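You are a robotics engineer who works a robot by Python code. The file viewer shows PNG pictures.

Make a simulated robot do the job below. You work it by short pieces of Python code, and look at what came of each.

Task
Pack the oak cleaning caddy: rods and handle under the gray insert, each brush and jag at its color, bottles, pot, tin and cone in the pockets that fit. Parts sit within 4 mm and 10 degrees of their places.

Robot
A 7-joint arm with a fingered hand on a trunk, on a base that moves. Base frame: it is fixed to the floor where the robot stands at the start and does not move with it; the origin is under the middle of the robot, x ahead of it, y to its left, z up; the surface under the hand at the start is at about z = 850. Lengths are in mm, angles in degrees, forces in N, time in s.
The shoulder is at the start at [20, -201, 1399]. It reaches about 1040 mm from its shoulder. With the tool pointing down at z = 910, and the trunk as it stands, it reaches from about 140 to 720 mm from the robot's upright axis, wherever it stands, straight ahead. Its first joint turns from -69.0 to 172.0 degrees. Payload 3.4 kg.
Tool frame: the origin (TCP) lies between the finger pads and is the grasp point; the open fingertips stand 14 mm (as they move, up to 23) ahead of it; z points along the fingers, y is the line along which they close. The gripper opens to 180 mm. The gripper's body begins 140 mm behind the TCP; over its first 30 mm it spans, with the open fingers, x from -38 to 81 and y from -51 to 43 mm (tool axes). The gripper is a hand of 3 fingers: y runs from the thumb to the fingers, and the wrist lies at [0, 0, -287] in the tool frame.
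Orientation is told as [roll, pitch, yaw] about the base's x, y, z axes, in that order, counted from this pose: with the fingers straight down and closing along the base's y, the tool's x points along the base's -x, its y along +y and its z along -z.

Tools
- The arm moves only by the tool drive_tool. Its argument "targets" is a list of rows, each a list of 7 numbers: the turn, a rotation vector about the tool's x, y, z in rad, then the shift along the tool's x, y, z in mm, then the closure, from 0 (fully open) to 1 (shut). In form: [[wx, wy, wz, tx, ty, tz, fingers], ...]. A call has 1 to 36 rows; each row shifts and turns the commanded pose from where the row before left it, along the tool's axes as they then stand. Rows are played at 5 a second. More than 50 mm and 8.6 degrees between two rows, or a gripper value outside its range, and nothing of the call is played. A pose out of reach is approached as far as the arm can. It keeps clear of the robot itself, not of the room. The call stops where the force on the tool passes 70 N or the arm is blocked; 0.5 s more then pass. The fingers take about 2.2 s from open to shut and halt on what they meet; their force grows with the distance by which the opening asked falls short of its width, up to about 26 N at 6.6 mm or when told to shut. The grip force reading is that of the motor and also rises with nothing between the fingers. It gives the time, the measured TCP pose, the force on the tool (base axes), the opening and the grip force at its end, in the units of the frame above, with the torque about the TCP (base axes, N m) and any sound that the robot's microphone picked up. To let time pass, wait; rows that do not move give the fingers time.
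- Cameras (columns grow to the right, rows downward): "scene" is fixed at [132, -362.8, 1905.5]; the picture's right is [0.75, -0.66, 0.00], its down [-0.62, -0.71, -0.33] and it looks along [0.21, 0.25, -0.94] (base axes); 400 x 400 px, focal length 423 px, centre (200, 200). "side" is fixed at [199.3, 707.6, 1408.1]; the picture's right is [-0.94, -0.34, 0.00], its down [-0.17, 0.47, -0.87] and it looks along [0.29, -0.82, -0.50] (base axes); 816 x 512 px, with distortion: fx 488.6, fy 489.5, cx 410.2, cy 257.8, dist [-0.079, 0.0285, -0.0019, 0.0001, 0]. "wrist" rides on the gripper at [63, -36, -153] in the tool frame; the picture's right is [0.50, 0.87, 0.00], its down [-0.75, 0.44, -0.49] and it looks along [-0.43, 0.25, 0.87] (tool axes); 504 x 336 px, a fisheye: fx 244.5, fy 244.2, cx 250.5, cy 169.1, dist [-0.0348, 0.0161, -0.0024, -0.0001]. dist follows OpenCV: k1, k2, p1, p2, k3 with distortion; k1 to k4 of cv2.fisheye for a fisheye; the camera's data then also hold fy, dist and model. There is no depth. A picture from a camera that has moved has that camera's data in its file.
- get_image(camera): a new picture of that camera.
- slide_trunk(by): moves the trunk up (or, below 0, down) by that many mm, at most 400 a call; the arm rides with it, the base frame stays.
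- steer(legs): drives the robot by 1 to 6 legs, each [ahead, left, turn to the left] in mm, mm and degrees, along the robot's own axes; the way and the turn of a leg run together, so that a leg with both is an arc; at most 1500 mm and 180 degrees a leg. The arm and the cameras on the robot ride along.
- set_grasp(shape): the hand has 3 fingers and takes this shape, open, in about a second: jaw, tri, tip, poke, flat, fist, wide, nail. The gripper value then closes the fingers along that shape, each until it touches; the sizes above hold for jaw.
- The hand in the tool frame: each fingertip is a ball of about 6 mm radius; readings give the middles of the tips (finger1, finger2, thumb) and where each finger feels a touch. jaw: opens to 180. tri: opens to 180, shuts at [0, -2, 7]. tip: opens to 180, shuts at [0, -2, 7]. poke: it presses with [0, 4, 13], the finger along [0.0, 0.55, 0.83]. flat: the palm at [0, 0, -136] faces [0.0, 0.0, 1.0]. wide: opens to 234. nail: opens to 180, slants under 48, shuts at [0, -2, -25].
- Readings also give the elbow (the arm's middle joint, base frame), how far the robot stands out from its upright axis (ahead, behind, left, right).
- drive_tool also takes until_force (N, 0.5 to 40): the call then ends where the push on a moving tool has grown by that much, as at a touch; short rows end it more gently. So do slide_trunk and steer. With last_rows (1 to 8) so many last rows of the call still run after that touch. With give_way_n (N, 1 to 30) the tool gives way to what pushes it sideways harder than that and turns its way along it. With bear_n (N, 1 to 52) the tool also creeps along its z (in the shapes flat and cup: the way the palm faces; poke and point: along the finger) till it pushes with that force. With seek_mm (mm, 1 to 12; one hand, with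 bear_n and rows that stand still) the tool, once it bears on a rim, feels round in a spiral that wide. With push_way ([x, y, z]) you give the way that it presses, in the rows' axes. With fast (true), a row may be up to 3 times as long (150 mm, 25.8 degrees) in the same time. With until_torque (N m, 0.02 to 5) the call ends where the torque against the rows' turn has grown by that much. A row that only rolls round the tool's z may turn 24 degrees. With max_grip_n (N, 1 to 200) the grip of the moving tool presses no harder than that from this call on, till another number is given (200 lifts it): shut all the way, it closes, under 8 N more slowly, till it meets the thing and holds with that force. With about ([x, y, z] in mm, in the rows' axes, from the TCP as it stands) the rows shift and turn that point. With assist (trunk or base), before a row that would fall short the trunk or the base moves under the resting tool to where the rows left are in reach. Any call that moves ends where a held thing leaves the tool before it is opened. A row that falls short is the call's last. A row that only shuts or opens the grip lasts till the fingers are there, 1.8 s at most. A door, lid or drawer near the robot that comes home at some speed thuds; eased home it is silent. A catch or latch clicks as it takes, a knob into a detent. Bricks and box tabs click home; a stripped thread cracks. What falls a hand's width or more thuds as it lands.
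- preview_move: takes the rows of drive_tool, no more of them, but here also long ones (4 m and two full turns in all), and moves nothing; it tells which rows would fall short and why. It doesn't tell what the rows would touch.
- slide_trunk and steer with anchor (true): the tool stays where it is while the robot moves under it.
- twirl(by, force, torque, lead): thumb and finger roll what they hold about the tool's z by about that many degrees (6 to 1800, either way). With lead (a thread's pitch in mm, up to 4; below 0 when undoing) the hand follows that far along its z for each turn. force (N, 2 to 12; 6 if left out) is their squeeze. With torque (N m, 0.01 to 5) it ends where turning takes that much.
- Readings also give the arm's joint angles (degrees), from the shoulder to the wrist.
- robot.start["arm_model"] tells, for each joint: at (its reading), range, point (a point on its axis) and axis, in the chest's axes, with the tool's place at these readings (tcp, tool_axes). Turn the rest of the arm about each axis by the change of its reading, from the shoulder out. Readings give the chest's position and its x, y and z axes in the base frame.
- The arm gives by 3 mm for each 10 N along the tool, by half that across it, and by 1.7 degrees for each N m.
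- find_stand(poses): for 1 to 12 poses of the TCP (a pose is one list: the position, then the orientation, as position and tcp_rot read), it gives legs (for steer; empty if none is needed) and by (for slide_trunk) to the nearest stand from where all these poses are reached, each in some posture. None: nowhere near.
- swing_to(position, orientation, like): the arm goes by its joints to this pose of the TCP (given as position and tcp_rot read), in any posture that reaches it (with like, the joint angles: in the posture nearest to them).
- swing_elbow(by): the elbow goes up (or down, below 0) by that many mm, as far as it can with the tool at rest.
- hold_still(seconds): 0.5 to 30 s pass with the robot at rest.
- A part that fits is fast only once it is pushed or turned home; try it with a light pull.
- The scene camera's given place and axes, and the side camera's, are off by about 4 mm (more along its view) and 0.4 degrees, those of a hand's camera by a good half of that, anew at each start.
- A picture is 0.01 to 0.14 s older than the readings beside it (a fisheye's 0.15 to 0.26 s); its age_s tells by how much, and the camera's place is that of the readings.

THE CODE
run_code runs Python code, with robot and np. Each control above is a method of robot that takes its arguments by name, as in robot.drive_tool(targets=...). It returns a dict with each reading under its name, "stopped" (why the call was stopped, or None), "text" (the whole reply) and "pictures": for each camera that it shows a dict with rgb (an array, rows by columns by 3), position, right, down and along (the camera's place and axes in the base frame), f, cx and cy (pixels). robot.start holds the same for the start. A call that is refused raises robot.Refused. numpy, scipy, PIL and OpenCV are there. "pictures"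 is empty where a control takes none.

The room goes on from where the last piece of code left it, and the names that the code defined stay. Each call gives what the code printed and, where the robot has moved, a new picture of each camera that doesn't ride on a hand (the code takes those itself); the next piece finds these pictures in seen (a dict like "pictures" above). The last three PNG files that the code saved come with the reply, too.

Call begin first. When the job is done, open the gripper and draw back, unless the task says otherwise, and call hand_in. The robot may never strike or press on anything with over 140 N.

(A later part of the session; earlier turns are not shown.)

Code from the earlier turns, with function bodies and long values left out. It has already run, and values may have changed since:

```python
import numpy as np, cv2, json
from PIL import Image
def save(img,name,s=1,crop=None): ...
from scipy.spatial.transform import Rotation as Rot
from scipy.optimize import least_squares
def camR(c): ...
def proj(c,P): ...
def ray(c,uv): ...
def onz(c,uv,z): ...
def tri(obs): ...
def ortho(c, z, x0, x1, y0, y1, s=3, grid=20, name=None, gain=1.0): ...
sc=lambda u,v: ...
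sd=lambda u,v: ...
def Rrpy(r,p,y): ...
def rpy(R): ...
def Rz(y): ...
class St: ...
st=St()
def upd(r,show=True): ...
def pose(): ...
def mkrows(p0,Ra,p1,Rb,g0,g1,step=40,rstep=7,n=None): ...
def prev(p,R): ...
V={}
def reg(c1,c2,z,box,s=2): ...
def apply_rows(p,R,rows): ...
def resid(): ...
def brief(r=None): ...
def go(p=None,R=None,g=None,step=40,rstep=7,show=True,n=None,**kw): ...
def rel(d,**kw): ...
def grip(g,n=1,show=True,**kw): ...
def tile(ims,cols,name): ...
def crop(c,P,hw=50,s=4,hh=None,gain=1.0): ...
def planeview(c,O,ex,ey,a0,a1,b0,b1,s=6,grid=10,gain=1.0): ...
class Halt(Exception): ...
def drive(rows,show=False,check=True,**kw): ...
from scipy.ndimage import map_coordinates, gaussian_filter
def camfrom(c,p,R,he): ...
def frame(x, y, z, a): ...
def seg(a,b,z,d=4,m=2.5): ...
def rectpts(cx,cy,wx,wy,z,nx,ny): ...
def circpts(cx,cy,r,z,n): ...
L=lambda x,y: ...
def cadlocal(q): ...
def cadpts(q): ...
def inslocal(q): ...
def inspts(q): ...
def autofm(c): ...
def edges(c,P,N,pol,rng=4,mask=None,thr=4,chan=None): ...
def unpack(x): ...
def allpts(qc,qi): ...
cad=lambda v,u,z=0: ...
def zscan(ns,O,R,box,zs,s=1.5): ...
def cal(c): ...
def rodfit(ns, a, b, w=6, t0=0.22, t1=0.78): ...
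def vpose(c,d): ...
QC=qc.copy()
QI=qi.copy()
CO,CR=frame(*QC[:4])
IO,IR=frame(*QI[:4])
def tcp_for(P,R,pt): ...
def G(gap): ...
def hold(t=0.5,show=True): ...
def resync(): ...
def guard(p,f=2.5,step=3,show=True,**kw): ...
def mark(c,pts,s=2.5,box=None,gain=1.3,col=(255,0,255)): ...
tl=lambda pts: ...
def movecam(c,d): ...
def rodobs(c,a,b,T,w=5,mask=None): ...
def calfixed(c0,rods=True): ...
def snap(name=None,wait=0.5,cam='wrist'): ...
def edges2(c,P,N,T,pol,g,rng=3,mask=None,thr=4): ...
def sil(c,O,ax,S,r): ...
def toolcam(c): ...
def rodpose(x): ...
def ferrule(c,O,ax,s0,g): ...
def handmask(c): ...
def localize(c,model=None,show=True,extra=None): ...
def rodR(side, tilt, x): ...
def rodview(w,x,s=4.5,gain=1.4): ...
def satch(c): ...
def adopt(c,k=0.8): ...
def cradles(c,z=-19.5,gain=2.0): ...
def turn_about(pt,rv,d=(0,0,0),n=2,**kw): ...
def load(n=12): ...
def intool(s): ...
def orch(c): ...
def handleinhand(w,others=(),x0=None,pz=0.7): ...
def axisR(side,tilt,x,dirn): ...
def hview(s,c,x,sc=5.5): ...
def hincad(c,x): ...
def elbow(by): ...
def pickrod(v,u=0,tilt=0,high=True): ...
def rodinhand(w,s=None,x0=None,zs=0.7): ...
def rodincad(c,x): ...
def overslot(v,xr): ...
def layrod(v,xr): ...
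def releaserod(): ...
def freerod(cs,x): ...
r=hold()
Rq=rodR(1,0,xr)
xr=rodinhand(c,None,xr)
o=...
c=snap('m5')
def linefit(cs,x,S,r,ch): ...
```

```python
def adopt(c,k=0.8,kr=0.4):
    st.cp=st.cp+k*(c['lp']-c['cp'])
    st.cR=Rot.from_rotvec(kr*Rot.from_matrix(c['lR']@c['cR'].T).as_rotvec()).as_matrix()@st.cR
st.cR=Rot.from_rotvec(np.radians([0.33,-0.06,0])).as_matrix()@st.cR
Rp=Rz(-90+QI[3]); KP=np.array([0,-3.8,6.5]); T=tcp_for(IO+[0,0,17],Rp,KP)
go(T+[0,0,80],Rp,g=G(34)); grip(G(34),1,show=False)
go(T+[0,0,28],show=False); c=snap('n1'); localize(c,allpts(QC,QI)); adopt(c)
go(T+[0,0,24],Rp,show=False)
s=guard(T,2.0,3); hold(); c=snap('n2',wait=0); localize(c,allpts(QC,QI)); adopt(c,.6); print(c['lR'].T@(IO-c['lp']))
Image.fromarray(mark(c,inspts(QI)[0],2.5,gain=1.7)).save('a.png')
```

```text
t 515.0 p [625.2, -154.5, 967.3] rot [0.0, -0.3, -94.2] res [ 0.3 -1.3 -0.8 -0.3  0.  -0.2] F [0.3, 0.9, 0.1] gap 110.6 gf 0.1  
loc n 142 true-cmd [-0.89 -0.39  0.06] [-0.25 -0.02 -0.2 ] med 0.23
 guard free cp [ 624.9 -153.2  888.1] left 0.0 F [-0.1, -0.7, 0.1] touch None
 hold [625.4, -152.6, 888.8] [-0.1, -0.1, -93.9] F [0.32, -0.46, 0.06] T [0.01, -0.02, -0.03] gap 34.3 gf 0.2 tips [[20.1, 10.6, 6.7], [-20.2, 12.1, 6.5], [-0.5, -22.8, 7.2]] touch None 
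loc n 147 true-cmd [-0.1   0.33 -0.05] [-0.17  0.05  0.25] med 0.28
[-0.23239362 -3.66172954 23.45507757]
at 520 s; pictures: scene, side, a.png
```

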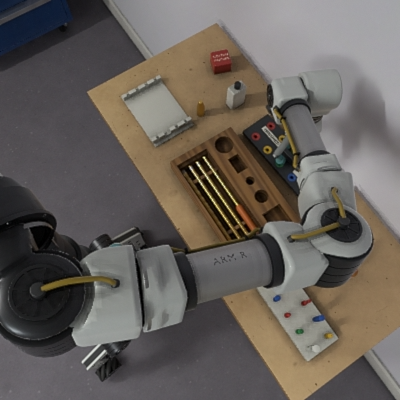

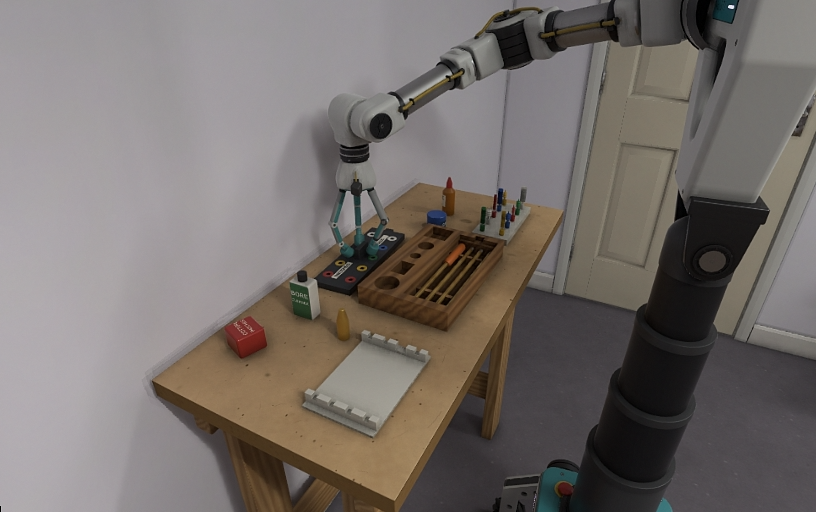

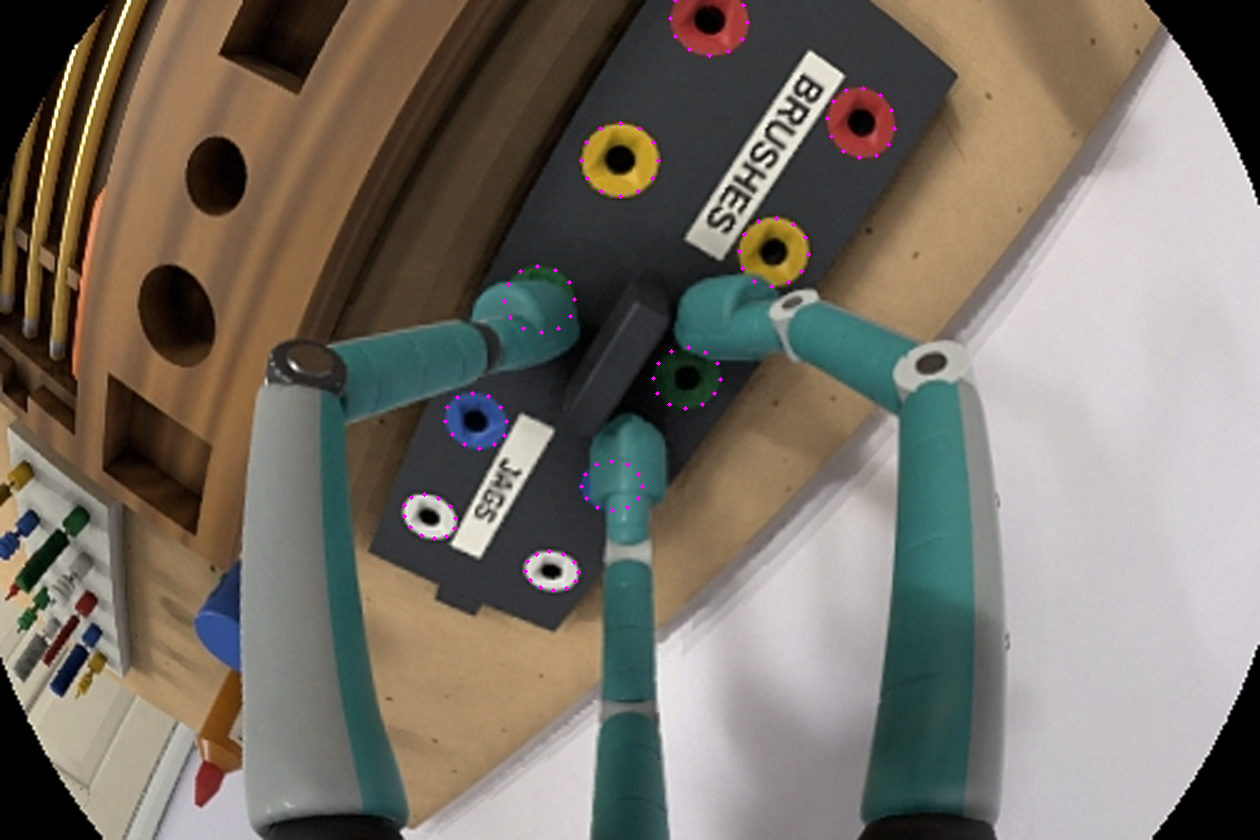

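```python
rel(IR@np.array([0,-1.0,0]),show=False)
grip(1.0,1,max_grip_n=22,show=False); hold(1.0); r=hold(1.0)
IB=np.array([[0,1,0],[1,0,0],[0,0,-1.]])  # insert axes (v,u,z) in the tool frame, as columns
def inspose(x): return np.array(x[:3]),Rot.from_rotvec(np.radians(x[3:6])).as_matrix()@IB
def edgesG(c,P,N,Z,pol,g,rng,m,thr=4): return edges2(c,P,N,np.cross(N,Z),pol,g,rng,m,thr)
def insinhand(w,x0):
    cw=toolcam(w); x=np.array(x0,float); P0,N0=inslocal(QI); g=gaussian_filter(w['rgb'].max(-1).astype(float),.5); m=handmask(w)
    for rng in(5,3,2,2):
        O,R=inspose(x); ok,e,n=edgesG(cw,P0@R.T+O,N0@R.T,R[:,2],-1,g,rng,m)
        def f(x):
            O,R=inspose(x); r=((proj(cw,P0@R.T+O)-e)*n).sum(1)[ok]/(.4 if rng<4 else 1.5); return np.sign(r)*np.sqrt(np.log1p(r*r))
        so=least_squares(f,x); x=so.x
    print('insert in hand',x.round(2),ok.sum(),np.median(np.abs(so.fun)).round(2)); return x
xi=insinhand(snap(wait=0),[1,-3.8,23.5,0,0,0])
rel((0,0,6),step=1.5,show=False); load(3); hold()
xi=insinhand(snap(wait=0),xi); hold(2); xi=insinhand(snap(wait=0),xi)
```

```text
hold [625.1, -153.7, 887.3] [-0.1, -0.1, -93.8] F [0.48, -0.01, 0.16] T [0.05, 0.01, 0.0] gap 14.6 gf 22.5 tips [[1.0, 5.5, 6.3], [-6.9, 4.5, 4.3], [0.7, -13.4, 5.6]] touch [[-1.4, 2.5, 6.2], [-5.4, 3.2, 5.3], [-0.1, -10.8, 5.5]] 
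 hold [625.3, -153.6, 887.3] [0.0, -0.1, -93.9] F [-0.18, -0.28, -0.04] T [0.0, -0.06, 0.01] gap 14.7 gf 22.1 tips [[-0.1, 5.3, 5.6], [-6.9, 3.9, 4.5], [0.7, -13.4, 5.6]] touch [[-1.4, 2.6, 7.3], [-4.9, 2.5, 4.5], [-0.6, -11.1, 5.9]] 
insert in hand [ 0.53  0.11 28.09  8.21 -1.96  0.2 ] 34 0.9
 load F [-0.26  0.04 -3.21] T [-0.003 -0.027 -0.003] +- [0.003 0.005 0.007]
 hold [625.8, -152.8, 893.8] [0.0, -0.1, -93.9] F [-0.11, 0.08, -3.41] T [0.04, -0.02, -0.01] gap 15.5 gf 22.2 tips [[0.9, 2.7, 5.9], [-7.4, 3.1, 4.0], [-0.1, -15.7, 5.5]] touch [[0.6, 0.9, 7.0], [-5.1, 1.3, 4.8], [-0.3, -11.6, 6.5]] 
insert in hand [ 2.21 -1.04 22.58  2.85  1.55 -1.77] 38 0.77
 hold [625.8, -152.8, 893.8] [0.0, -0.1, -93.9] F [-0.19, 0.09, -3.32] T [-0.01, -0.02, 0.01] gap 15.0 gf 22.2 tips [[0.9, 2.7, 5.9], [-8.1, 3.1, 5.4], [-0.1, -15.7, 5.5]] touch [[0.2, 0.8, 7.5], [-5.8, 1.4, 5.0], [0.8, -11.6, 5.7]] 
insert in hand [ 1.97 -0.99 22.55  2.96  1.56 -0.78] 36 0.48
at 530 s; pictures: scene, side
```

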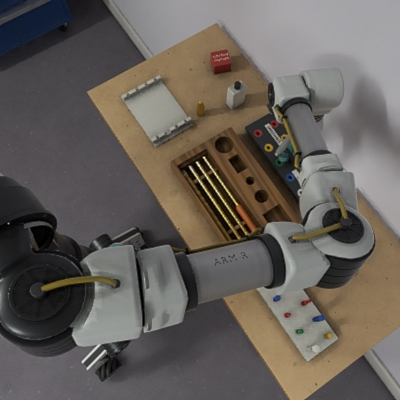

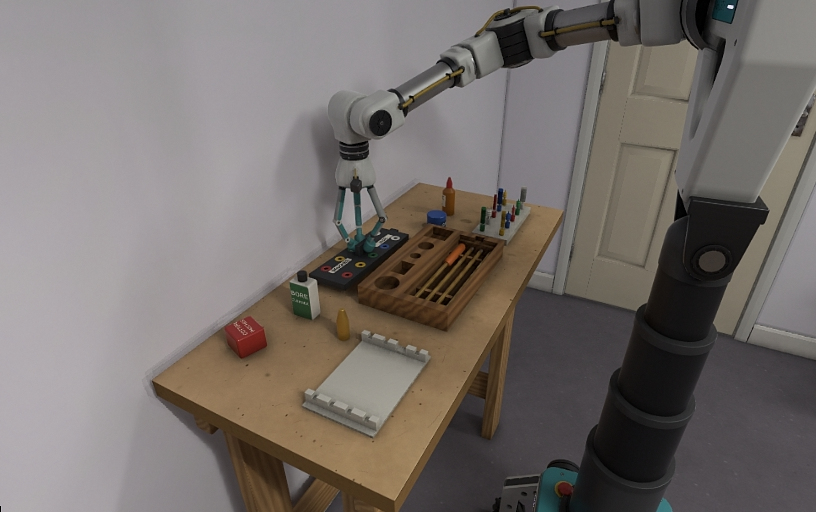

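```python
def colmask(im,col):
    hsv=cv2.cvtColor(im,cv2.COLOR_RGB2HSV).astype(int); h,s,v=hsv[...,0],hsv[...,1],hsv[...,2]
    return {'red':((h<6)|(h>172))&(s>130)&(v>55),'yellow':(h>=19)&(h<30)&(s>165)&(v>70),'green':(h>55)&(h<80)&(s>90)&(v>30),'blue':(h>103)&(h<122)&(s>110)&(v>45),'white':(s<35)&(v>135)}[col].astype(np.uint8)
def insinhand(w,x0,wide=False):
    cw=toolcam(w); x=np.array(x0,float); P0,N0=inslocal(QI); g=gaussian_filter(w['rgb'].max(-1).astype(float),.5); m=handmask(w)
    if wide:
        ms={c:cv2.GaussianBlur(colmask(w['rgb'],c).astype(np.float32),(0,0),1.5) for c in('red','yellow','blue','white')}
        a=np.arange(8)*np.pi/4; ring=np.stack([np.cos(a),np.sin(a),0*a],1)*8
        pts={c:np.vstack([ring+[i*27.1,j*50.1,0] for i in(-1,1)]) for c,j in(('red',2),('yellow',1),('blue',-1),('white',-2))}
        best=(-1,None)
        for yaw in np.arange(-20,20,.7):
            for dx in(-4,-2,0,2,4):
                for dy in(-4,-2,0,2,4):
                    xx=np.array([dx,-3.8+dy,23.5,0,0,yaw]); O,R=inspose(xx); sc=0
                    for c in pts:
                        uv=proj(cw,pts[c]@R.T+O); sc+=map_coordinates(ms[c],[uv[:,1],uv[:,0]],order=1).sum()
                    if sc>best[0]: best=(sc,xx)
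        x=best[1]
    for rng in(5,4,3,2,2):
        O,R=inspose(x); ok,e,n=edgesG(cw,P0@R.T+O,N0@R.T,R[:,2],-1,g,rng,m)
        def f(x):
            O,R=inspose(x); r=((proj(cw,P0@R.T+O)-e)*n).sum(1)[ok]/(.4 if rng<4 else 1.5); return np.sign(r)*np.sqrt(np.log1p(r*r))
        so=least_squares(f,x); x=so.x
    print('insert in hand',x.round(2),ok.sum(),np.median(np.abs(so.fun)).round(2)); return x
c=snap(wait=0); xi=insinhand(c,xi,True); O,R=inspose(xi)
Image.fromarray(mark(toolcam(c),inslocal(QI)[0]@R.T+O,2.5,gain=1.7)).save('a.png')
hold(3); xi=insinhand(snap(wait=0),xi)
```

```text
insert in hand [-0.51 -6.15 22.01  0.54  1.94  4.94] 78 0.28
 hold [625.8, -152.8, 893.8] [0.0, -0.1, -93.9] F [0.06, -0.09, -3.21] T [0.04, -0.05, 0.01] gap 15.5 gf 22.2 tips [[0.4, 3.6, 5.8], [-8.1, 3.1, 5.4], [-0.1, -15.7, 5.5]] touch [[-0.5, 0.0, 6.9], [-6.0, 0.0, 5.0], [0.7, -12.1, 6.6]] 
insert in hand [-0.8  -6.62 21.85  1.17  2.02  7.14] 78 0.27
at 533 s; pictures: scene, side, a.png
```

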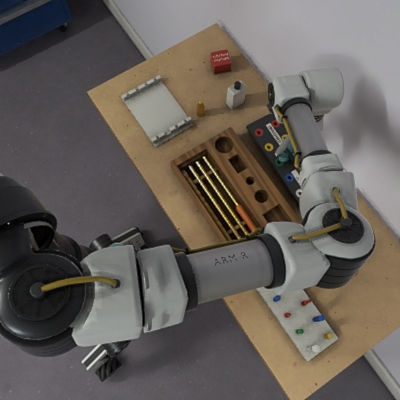

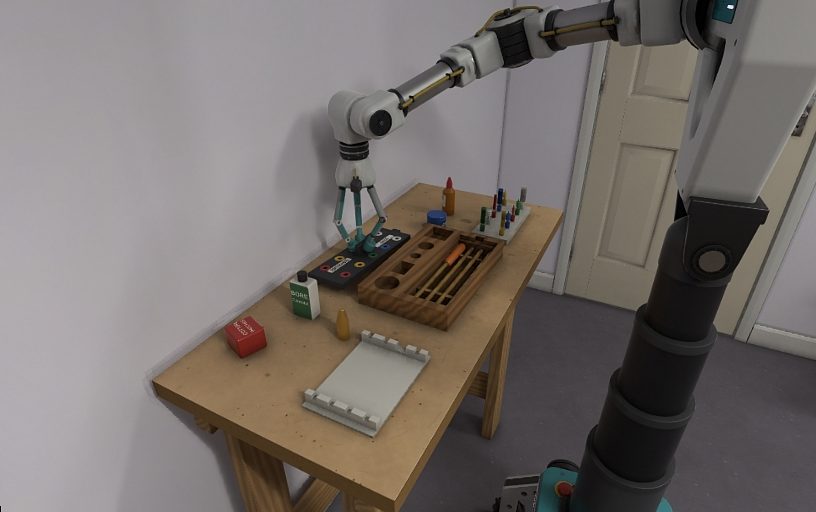

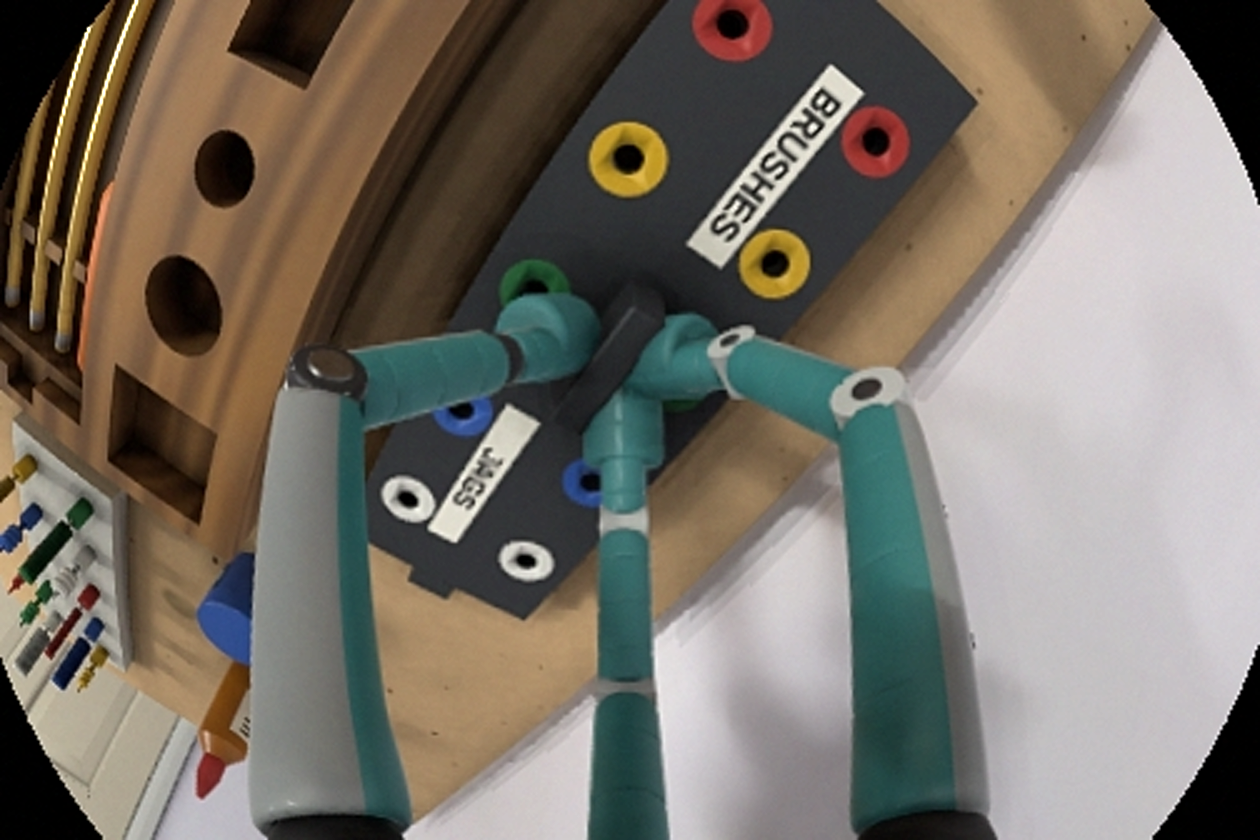

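```python
turn_about([0,-5,0],[0,0,7.5],n=3,show=False)
s=guard(st.cp+[0,0,-9],3.5,1.5); hold()
grip(G(40),3,show=False); hold()
rel((0,0,30),step=8,show=False)
def findins(c,q0):
    q=np.array(q0,float); m=handmask(c)
    for rng in(6,5,4,3,2,2):
        P,N,pol=inspts(q); ok,e,n=edges(c['cal'],P,N,pol,rng,m)
        def f(d):
            qq=q.copy(); qq[[0,1,3]]=d; r=((proj(c['cal'],inspts(qq)[0])-e)*n).sum(1)[ok]/(.4 if rng<4 else 2); return np.sign(r)*np.sqrt(np.log1p(r*r))
        so=least_squares(f,q[[0,1,3]]); q[[0,1,3]]=so.x
    print('insert',q[:4].round(2),ok.sum(),np.median(np.abs(so.fun)).round(2)); return q
c=snap('n3'); localize(c); adopt(c)
qi2=findins(c,QI)
Image.fromarray(mark(c,inspts(qi2)[0],2.5,gain=1.7)).save('a.png')
```

```text
guard STOP cp [ 624.7 -153.3  885.6] left 0.5 F [0.3, 1.0, -1.1] touch [[-0.6, 1.2, 7.3], [-5.7, 0.2, 5.1], [0.1, -11.4, 6.3]]
 hold [624.3, -152.7, 885.7] [0.0, 0.0, -86.6] F [-0.66, 0.16, -1.67] T [0.01, -0.04, 0.03] gap 15.4 gf 22.0 tips [[0.4, 3.6, 5.8], [-8.0, 1.9, 5.2], [-0.1, -15.7, 5.5]] touch [[-0.4, -0.1, 7.5], [-6.4, -0.8, 5.3], [0.0, -11.5, 6.0]] 
 hold [623.9, -152.3, 885.3] [-0.1, 0.0, -86.6] F [0.16, 0.05, -0.07] T [-0.02, 0.01, -0.02] gap 39.7 gf 0.1 tips [[22.5, 14.1, 7.5], [-22.7, 13.2, 6.6], [0.2, -26.6, 7.8]] touch None 
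loc n 69 true-cmd [-0.14  0.66  0.84] [-0.08  0.07 -0.09] med 0.18
insert [ 618.69 -155.07  864.63   -3.85] 81 0.33
at 540 s; pictures: scene, side, a.png
```

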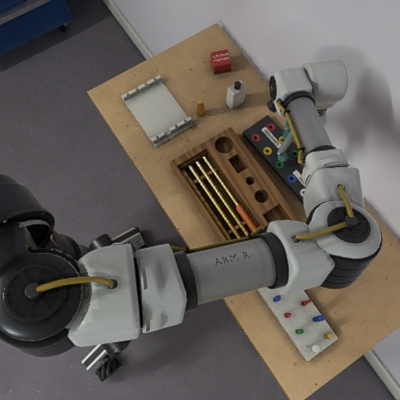

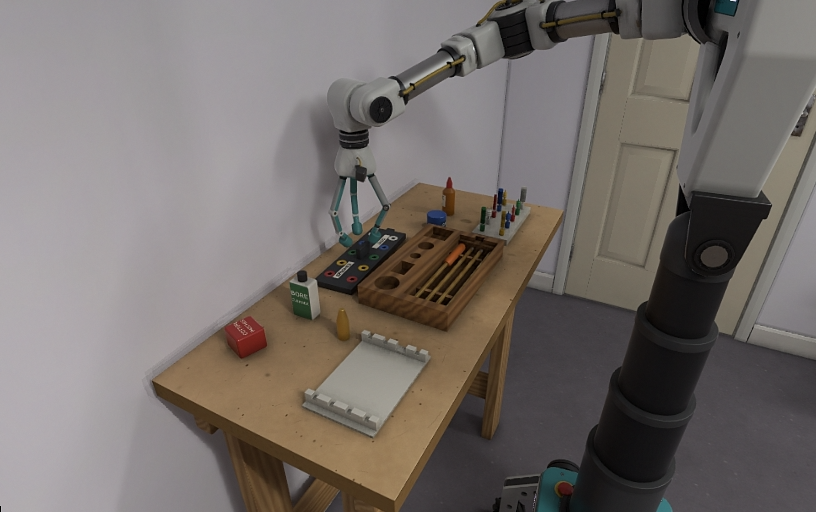

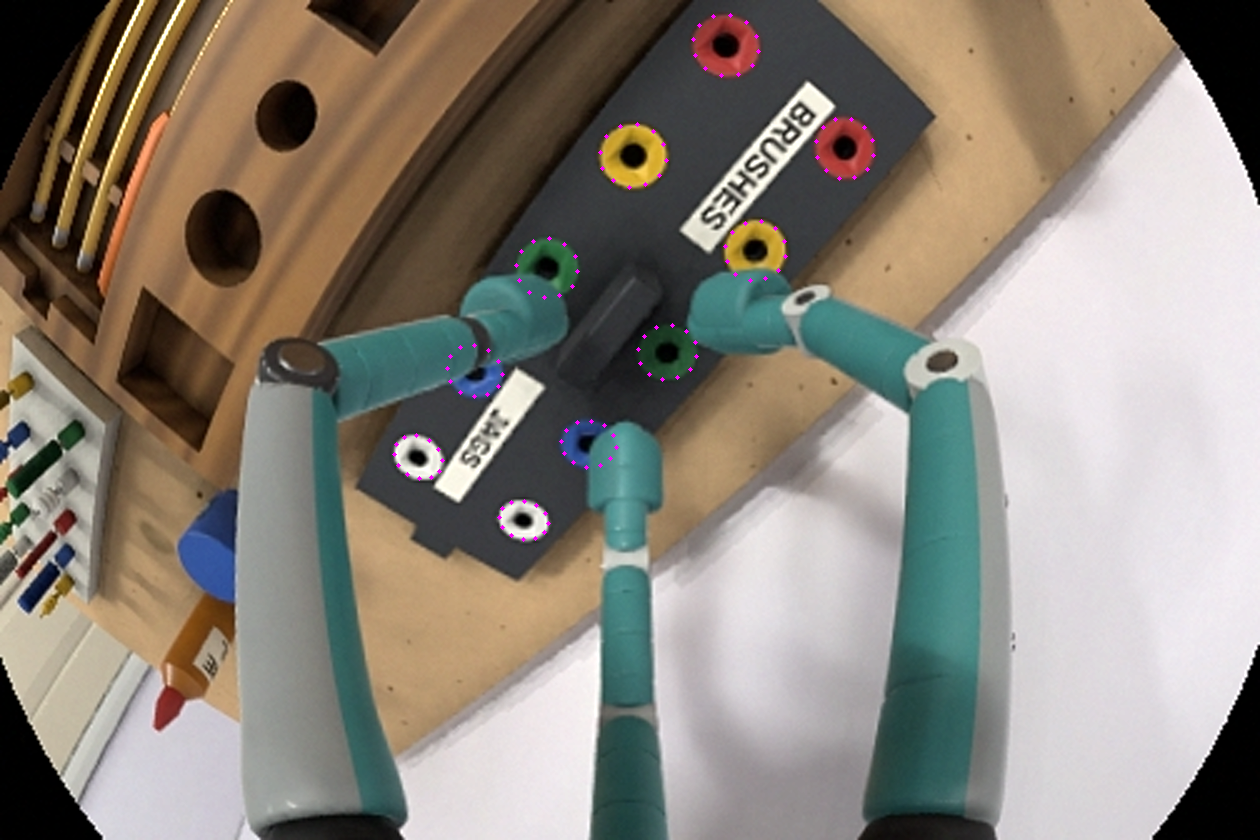

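```python
IO2,IR2=frame(*qi2[:4]); Rp=Rz(-90+qi2[3]); KP=np.array([0,-4.2,6.5]); T=tcp_for(IO2+IR2@[0,-0.5,17],Rp,KP)
go(T+[0,0,24],Rp,g=G(30),show=False); s=guard(T,2.0,3); hold()
grip(1.0,1,max_grip_n=4,show=False); hold(1.0); hold(1.0)
grip(1.0,1,max_grip_n=7,show=False); hold(1.0); hold(1.0)
grip(1.0,1,max_grip_n=11,show=False); hold(1.0); hold(1.0)
xi=insinhand(snap(wait=0),[0.5,-4,23.5,0,0,0])
```

```text
guard free cp [ 622.8 -155.8  888.1] left 0.0 F [-0.4, -0.4, -0.1] touch None
 hold [623.2, -155.2, 888.8] [-0.2, 0.1, -93.5] F [0.21, -0.28, -0.48] T [-0.01, -0.01, -0.01] gap 29.0 gf 0.0 tips [[18.4, 11.0, 7.5], [-17.9, 10.2, 6.9], [0.1, -21.0, 7.0]] touch None 
 hold [623.2, -155.1, 888.6] [-0.2, 0.1, -93.5] F [0.58, 0.73, 0.19] T [0.04, 0.02, -0.01] gap 11.9 gf 4.8 tips [[4.7, 6.3, 7.3], [-8.0, 6.3, 5.7], [0.0, -15.0, 6.8]] touch [[3.5, 1.1, 7.7], [-8.0, 1.5, 6.1], [0.6, -11.2, 7.4]] 
 hold [623.4, -155.1, 888.8] [-0.2, 0.1, -93.5] F [0.64, 0.44, 0.06] T [0.01, -0.02, -0.02] gap 11.4 gf 4.6 tips [[5.3, 4.8, 6.7], [-8.0, 6.3, 5.7], [0.0, -15.0, 6.8]] touch [[4.4, 1.5, 7.4], [-8.4, 1.3, 5.9], [0.3, -10.7, 6.8]] 
 hold [623.4, -155.8, 888.5] [-0.2, 0.1, -93.5] F [0.82, 0.06, 0.18] T [0.02, 0.06, 0.01] gap 12.4 gf 7.0 tips [[4.5, 4.6, 7.2], [-8.2, 5.3, 5.9], [0.0, -15.0, 6.8]] touch [[3.7, 1.4, 7.5], [-6.5, 0.5, 5.0], [-0.2, -11.6, 7.2]] 
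 hold [623.4, -155.7, 888.6] [-0.2, 0.1, -93.5] F [0.43, 0.05, -0.13] T [-0.01, 0.02, 0.01] gap 12.4 gf 6.9 tips [[4.5, 4.6, 7.2], [-8.2, 5.3, 5.9], [0.0, -15.0, 6.8]] touch [[4.1, 1.4, 7.3], [-7.8, 0.5, 6.4], [-0.2, -11.9, 6.6]] 
 hold [623.4, -155.8, 888.5] [-0.2, 0.1, -93.5] F [0.75, 0.1, -0.03] T [-0.01, 0.01, 0.0] gap 11.6 gf 11.2 tips [[4.1, 3.8, 6.9], [-7.2, 3.5, 6.1], [0.0, -15.0, 6.8]] touch [[3.5, 2.0, 7.4], [-7.4, 0.8, 5.8], [-0.3, -11.9, 7.2]] 
 hold [623.4, -155.7, 888.4] [-0.2, 0.1, -93.5] F [0.22, -0.16, 0.0] T [-0.03, 0.02, 0.04] gap 12.9 gf 11.3 tips [[4.1, 3.8, 6.9], [-7.9, 3.9, 6.3], [0.5, -15.8, 6.4]] touch [[3.3, 0.2, 6.6], [-6.8, -0.1, 5.5], [0.3, -11.6, 7.1]] 
insert in hand [-0.5  -5.45 23.67 -0.2  -0.16  0.61] 78 0.3
at 552 s; pictures: scene, side
```

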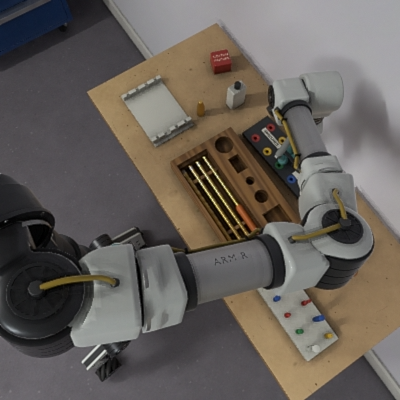

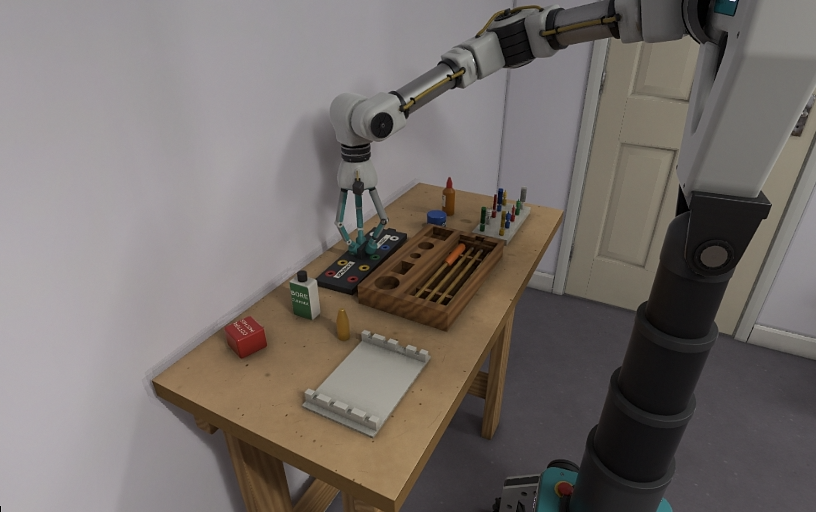

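```python
rel((0,0,8),step=1.5,show=False)
for i in range(4):
    hold(1.5); xi=insinhand(snap(wait=0),xi)
```

```text
hold [622.7, -156.4, 894.9] [-0.2, 0.1, -93.5] F [0.18, -0.14, -3.23] T [-0.01, 0.0, -0.02] gap 12.7 gf 11.2 tips [[3.2, 3.4, 7.3], [-7.9, 3.4, 5.8], [0.5, -15.8, 6.4]] touch [[3.4, -0.1, 6.9], [-7.8, -1.0, 6.0], [0.2, -12.5, 6.3]] 
insert in hand [-0.64 -6.16 23.65 -1.03  0.97  5.24] 77 0.21
 hold [622.8, -156.4, 894.9] [-0.2, 0.1, -93.5] F [0.15, 0.11, -3.35] T [-0.01, 0.02, 0.0] gap 12.7 gf 10.5 tips [[3.2, 3.4, 7.3], [-7.9, 3.4, 5.8], [0.5, -15.8, 6.4]] touch [[2.9, -0.1, 7.4], [-7.8, -1.0, 5.8], [-0.3, -13.1, 6.7]] 
insert in hand [-0.66 -6.17 23.62 -1.04  0.94  5.26] 77 0.24
 hold [622.8, -156.4, 894.9] [-0.2, 0.1, -93.5] F [0.04, 0.03, -3.31] T [0.0, -0.02, 0.01] gap 12.3 gf 10.7 tips [[3.2, 3.4, 7.3], [-7.9, 3.4, 5.8], [0.5, -15.8, 6.4]] touch [[3.3, -0.5, 7.2], [-7.0, -1.2, 5.8], [0.2, -13.4, 7.4]] 
insert in hand [-0.79 -6.2  23.75 -0.74  0.17  4.99] 78 0.24
 hold [622.8, -156.4, 894.9] [-0.2, 0.1, -93.5] F [-0.11, -0.02, -3.45] T [0.04, -0.03, 0.01] gap 12.3 gf 11.6 tips [[3.2, 3.4, 7.3], [-7.9, 3.4, 5.8], [0.5, -15.8, 6.4]] touch [[3.2, 0.3, 7.5], [-7.0, -1.1, 6.7], [0.1, -12.8, 7.3]] 
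insert in hand [-0.76 -6.18 23.79 -0.73  0.26  4.91] 77 0.25
at 560 s; pictures: scene, side
```

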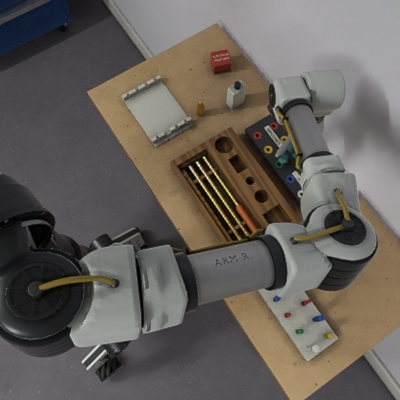

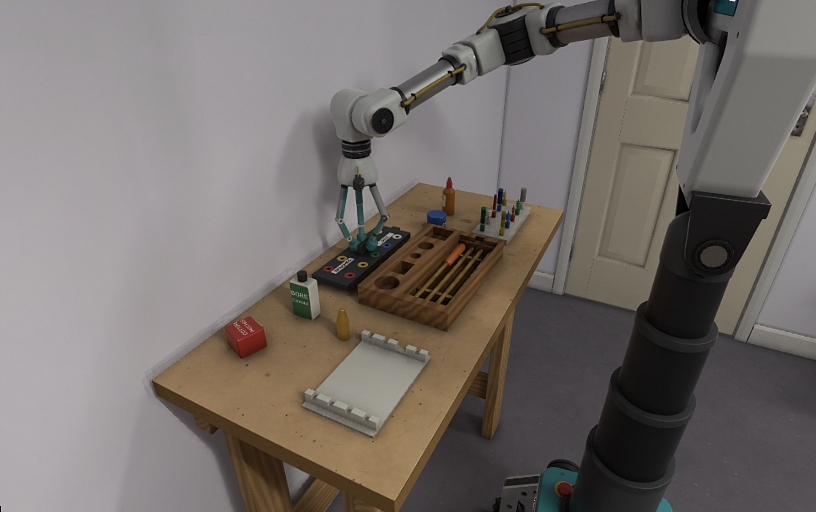

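```python
def insmask(c,x):
    cw=toolcam(c); O,R=inspose(x); m=np.zeros((336,504),np.uint8)
    for z in(0,-14):
        pts=np.vstack([np.linspace(a,b,12) for a,b in [((-46,-147,z),(46,-147,z)),((46,-147,z),(46,137,z)),((46,137,z),(-46,137,z)),((-46,137,z),(-46,-147,z))]])
        cv2.fillPoly(m,[proj(cw,pts@R.T+O).round().astype(np.int32)],1)
    return cv2.dilate(m,np.ones((7,7),np.uint8))
def insgo(v,u,z,x,**kw):
    O,R=inspose(x); Rq=CR@R.T; return go(cad(v,u,z)-Rq@O,Rq,show=False,**kw)
def insmeas(x):
    c=snap('n'); x=insinhand(c,x); localize(c,extra=insmask(c,x)); O,R=inspose(x)
    pos=CR.T@(c['lp']+c['lR']@O-CO); rv=np.degrees(Rot.from_matrix(CR.T@c['lR']@R).as_rotvec())
    print('  insert in caddy frame',pos.round(2),rv.round(2),'F',st.r['mean force']); return c,x,pos,rv
rel((0,0,52),step=6,show=False); xi=insinhand(snap(),xi)
insgo(0,0,14+16,xi,step=10,rstep=.5)
c,xi,pos,rv=insmeas(xi); adopt(c)
insgo(0,0,14+5,xi,step=3,rstep=.3)
c,xi,pos,rv=insmeas(xi); adopt(c)
Image.fromarray(mark(c,cadpts(QC)[0],2.5,gain=1.7)).save('a.png')
```

```text
insert in hand [-0.87 -6.05 23.7  -0.85 -0.68  3.75] 81 0.25
insert in hand [-0.91 -6.08 23.79 -1.03 -0.48  4.08] 79 0.25
loc n 67 true-cmd [ 0.72 -0.34  0.72] [0.12 0.02 0.09] med 0.26
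  insert in caddy frame [ 0.72 -0.23 30.64] [ 0.32 -0.12 -0.25] F [-0.01, 0.34, -3.02]
insert in hand [-0.87 -6.08 23.82 -0.73 -0.11  4.24] 79 0.26
loc n 68 true-cmd [ 0.49 -0.93 -0.16] [ 0.01  0.16 -0.21] med 0.2
  insert in caddy frame [ 0.54 -0.79 18.82] [ 0.34  0.48 -0.36] F [-0.22, -0.12, -3.37]
at 570 s; pictures: scene, side, a.png
```

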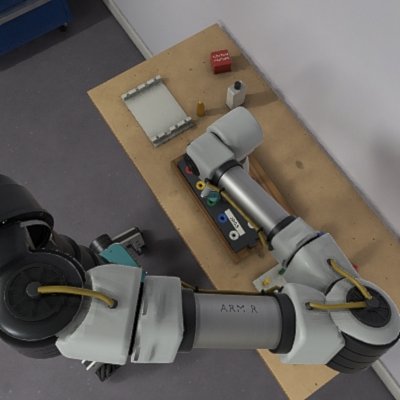

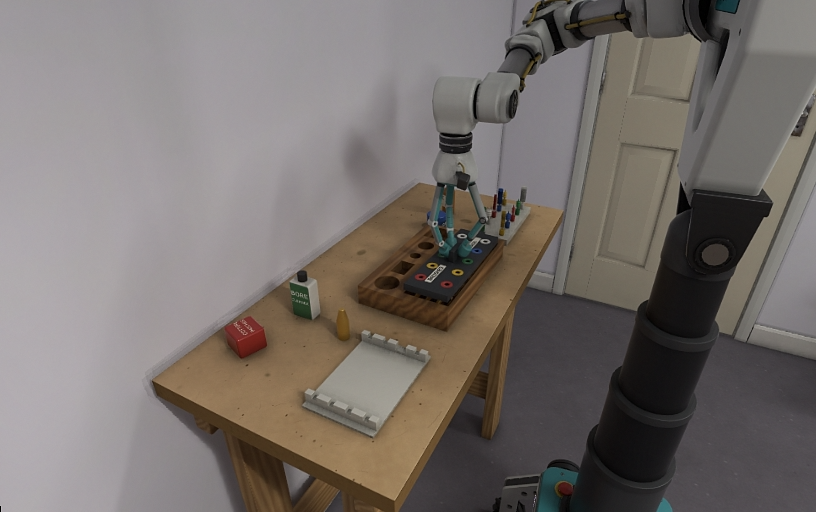

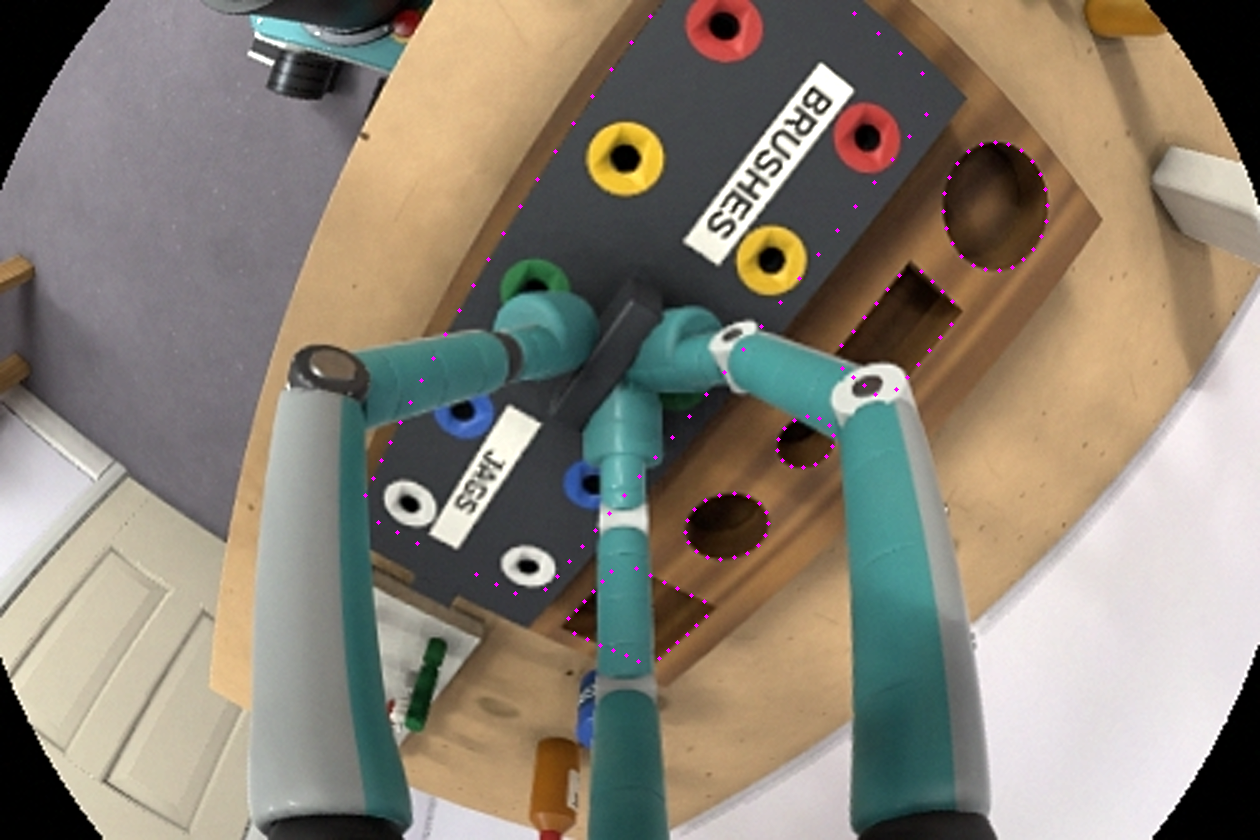

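```python
insgo(0,0,14+3,xi,step=2,rstep=.3)
c,xi,pos,rv=insmeas(xi); adopt(c,.6)
insgo(0,0,14+2,xi,step=2,rstep=.3)
c,xi,pos,rv=insmeas(xi); adopt(c,.5)
s=guard(st.cp+[0,0,-16],2.5,1.0)
c,xi,pos,rv=insmeas(xi); print(st.r['torque'])
s1=snap(cam='side',wait=0); save(s1['rgb'],'b.png',7,(380,220,520,330))
```

```text
insert in hand [-0.75 -6.11 23.83 -0.75  0.2   4.26] 79 0.22
loc n 69 true-cmd [-0.55  0.81 -0.63] [0.16 0.1  0.1 ] med 0.21
  insert in caddy frame [-0.75  0.9  16.37] [0.45 0.11 0.08] F [0.05, 0.32, -3.48]
insert in hand [-0.68 -6.11 23.87 -0.84  0.34  4.34] 79 0.28
loc n 69 true-cmd [-0.16  0.03  0.22] [-0.2   0.03  0.07] med 0.23
  insert in caddy frame [-0.16 -0.02 16.19] [-0.05 -0.09 -0.01] F [-0.07, 0.37, -3.11]
 guard STOP cp [ 405.9 -128.4  923.1] left 4.6 F [0.2, -0.8, -2.0] touch [[2.8, 0.2, 6.9], [-7.1, -0.3, 5.6], [1.3, -12.2, 7.2]]
insert in hand [-0.7  -6.21 23.72 -0.62  0.33  4.36] 79 0.28
loc n 68 true-cmd [-0.24 -0.06 -1.58] [-0.13  0.1   0.04] med 0.19
  insert in caddy frame [-0.45 -0.15  3.28] [-0.1   0.22 -0.03] F [0.28, 0.13, -2.36]
[0.03, -0.01, 0.03]
at 577 s; pictures: scene, side, b.png
```

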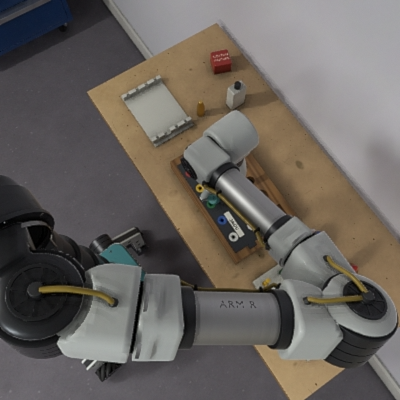

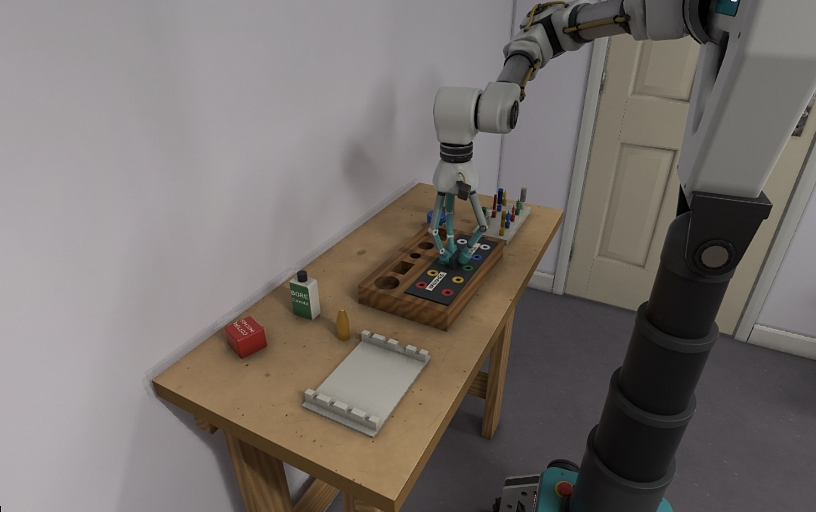

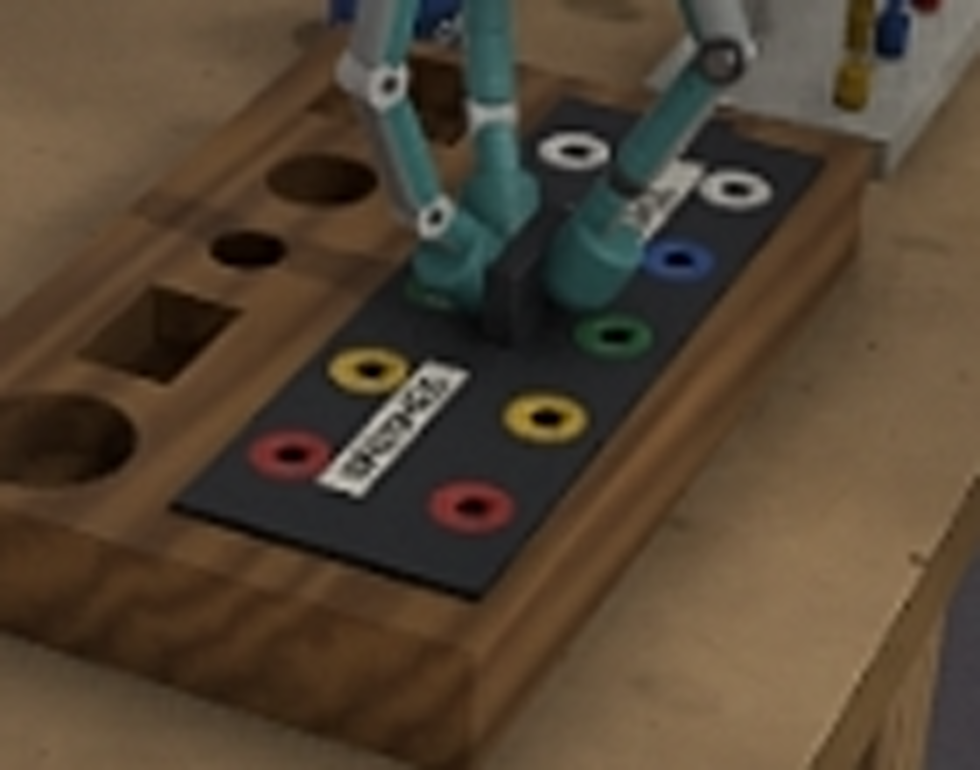

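```python
adopt(c)
rel((0,0,-1.0),show=False); hold()
grip(G(40),3,show=False); hold()
rel((0,0,60),step=10,show=False); grip(0,1,show=False)
def cadpk(q):
    P,N,pol=cadpts(q); L=(P-CO)@CR; k=L[:,0]>55; return P[k],N[k],pol[k]
c=snap('o1'); localize(c,cadpk(QC)); adopt(c)
def ins6(c,x0):
    x=np.array(x0,float); P0,N0=inslocal(QI); m=handmask(c)
    def ps(x): return cad(*x[:3]),CR@Rot.from_rotvec(np.radians(x[3:6])).as_matrix()
    for rng in(3,2,2):
        O,R=ps(x); ok,e,n=edges(c['cal'],P0@R.T+O,N0@R.T,-np.ones(len(P0)),rng,m)
        def f(x):
            O,R=ps(x); r=((proj(c['cal'],P0@R.T+O)-e)*n).sum(1)[ok]/.4; return np.sign(r)*np.sqrt(np.log1p(r*r))
        x=least_squares(f,x).x
    print('insert in caddy',x.round(2),ok.sum()); return x
xs=[ins6(c,[0,0,3,0,0,0])]
go(cad(20,-30,90),0); c=snap('o2'); localize(c,cadpk(QC)); adopt(c); xs.append(ins6(c,[0,0,3,0,0,0]))
go(cad(20,-40,90),80); c=snap('o3'); localize(c,cadpk(QC)); adopt(c); xs.append(ins6(c,[0,0,3,0,0,0]))
Image.fromarray(planeview(V['o2']['cal'],CO+[0,0,3],-CR[:,1],-CR[:,0],-165,165,-140,70,4.5,10,1.6)).save('a.png')
views=[('s1',(380,-400,1010),80),('s2',(400,-490,1010),80),('s3',(380,-440,1010),0),('s4',(370,-470,1010),-90),('s5',(290,-440,1000),0)]
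for n,p,y in views:
    go(p,y); snap(n); print(st.r['joint angles'],st.r['elbow'])
tile([V[n]['rgb'] for n,_,_ in views],3,'b.png')
```

```text
hold [406.5, -128.2, 922.9] [-0.7, -0.3, -94.2] F [-0.6, 0.44, -0.59] T [0.01, 0.01, 0.01] gap 12.6 gf 10.8 tips [[4.2, 3.1, 7.3], [-7.9, 3.4, 5.8], [0.5, -15.8, 6.4]] touch [[2.8, 0.6, 7.3], [-6.7, -0.7, 5.7], [0.0, -12.8, 6.8]] 
 hold [406.0, -128.7, 918.5] [-0.7, -0.3, -94.2] F [0.08, -0.26, -0.09] T [-0.01, 0.0, 0.02] gap 40.6 gf 0.0 tips [[22.9, 13.1, 7.3], [-22.5, 12.8, 7.4], [0.1, -26.0, 6.2]] touch None 
loc n 69 true-cmd [-0.19 -0.06 -0.28] [-0.07 -0.02  0.04] med 0.23
insert in caddy [-0.35 -0.24  3.21 -0.07  0.36 -0.01] 113
t 587.4 p [414.1, -162.4, 984.7] rot [0.1, -0.3, -0.1] res [-0.8 -1.1  0.1  0.1 -0.3 -0.1] F [0.3, -0.3, 0.1] gap 180.0 gf 0.0  
loc n 87 true-cmd [ 0.11 -0.89  1.02] [ 0.04 -0.21 -0.07] med 0.18
insert in caddy [-0.42 -0.11  3.2   0.06  0.17  0.08] 100
t 590.9 p [415.2, -170.5, 985.2] rot [-0.1, -0.1, 79.9] res [ 1.7  0.7  0.6  0.1 -0.1 -0.1] F [0.5, 0.2, 0.8] gap 180.0 gf 0.1  
loc n 72 true-cmd [ 0.92  0.71 -0.45] [ 0.08 -0.03 -0.1 ] med 0.16
insert in caddy [-0.43 -0.27  3.33 -0.07 -0.15  0.07] 112
t 593.4 p [379.6, -399.3, 1008.9] rot [-0.1, -0.2, 79.8] res [-0.4  0.7 -1.1  0.2 -0.1 -0.2] F [0.0, -0.3, 0.9] gap 180.0 gf 0.1  
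[97.4, 86.1, -116.2, 132.8, 77.0, -76.0, -121.6] [75.8, -582.1, 1394.0]
t 595.0 p [399.1, -489.9, 1010.1] rot [0.0, -0.3, 79.9] res [-0.9  0.1  0.1  0.3 -0.1 -0.1] F [-0.4, -0.5, -0.5] gap 180.0 gf 0.1  
[96.4, 89.6, -112.7, 121.1, 81.1, -76.0, -137.1] [55.7, -585.8, 1394.2]
t 598.4 p [378.4, -438.3, 1009.6] rot [0.2, -0.3, 0.0] res [-1.6  1.7 -0.4  0.2 -0.3  0. ] F [0.7, 1.0, -1.1] gap 180.0 gf 0.1  
[90.6, 89.5, -108.2, 129.5, 78.2, -76.4, -48.6] [52.4, -584.6, 1389.6]
t 602.1 p [368.7, -469.9, 1008.6] rot [0.3, -0.1, -89.9] res [-1.3  0.1 -1.4 -0.1 -0.3  0.1] F [0.1, -0.2, -0.1] gap 180.0 gf 0.0  
[85.3, 92.8, -102.8, 128.0, 78.7, -76.2, 36.6] [32.6, -586.6, 1391.5]
t 605.8 p [289.6, -439.8, 999.7] rot [0.0, 0.0, -0.1] res [-0.4  0.2 -0.3 -0.  -0.  -0.1] F [0.6, -0.1, 0.3] gap 180.0 gf 0.0  
[75.5, 101.9, -99.7, 141.2, 72.4, -73.1, -48.1] [-28.8, -583.3, 1402.4]
at 606 s; pictures: scene, side, a.png, b.png
```

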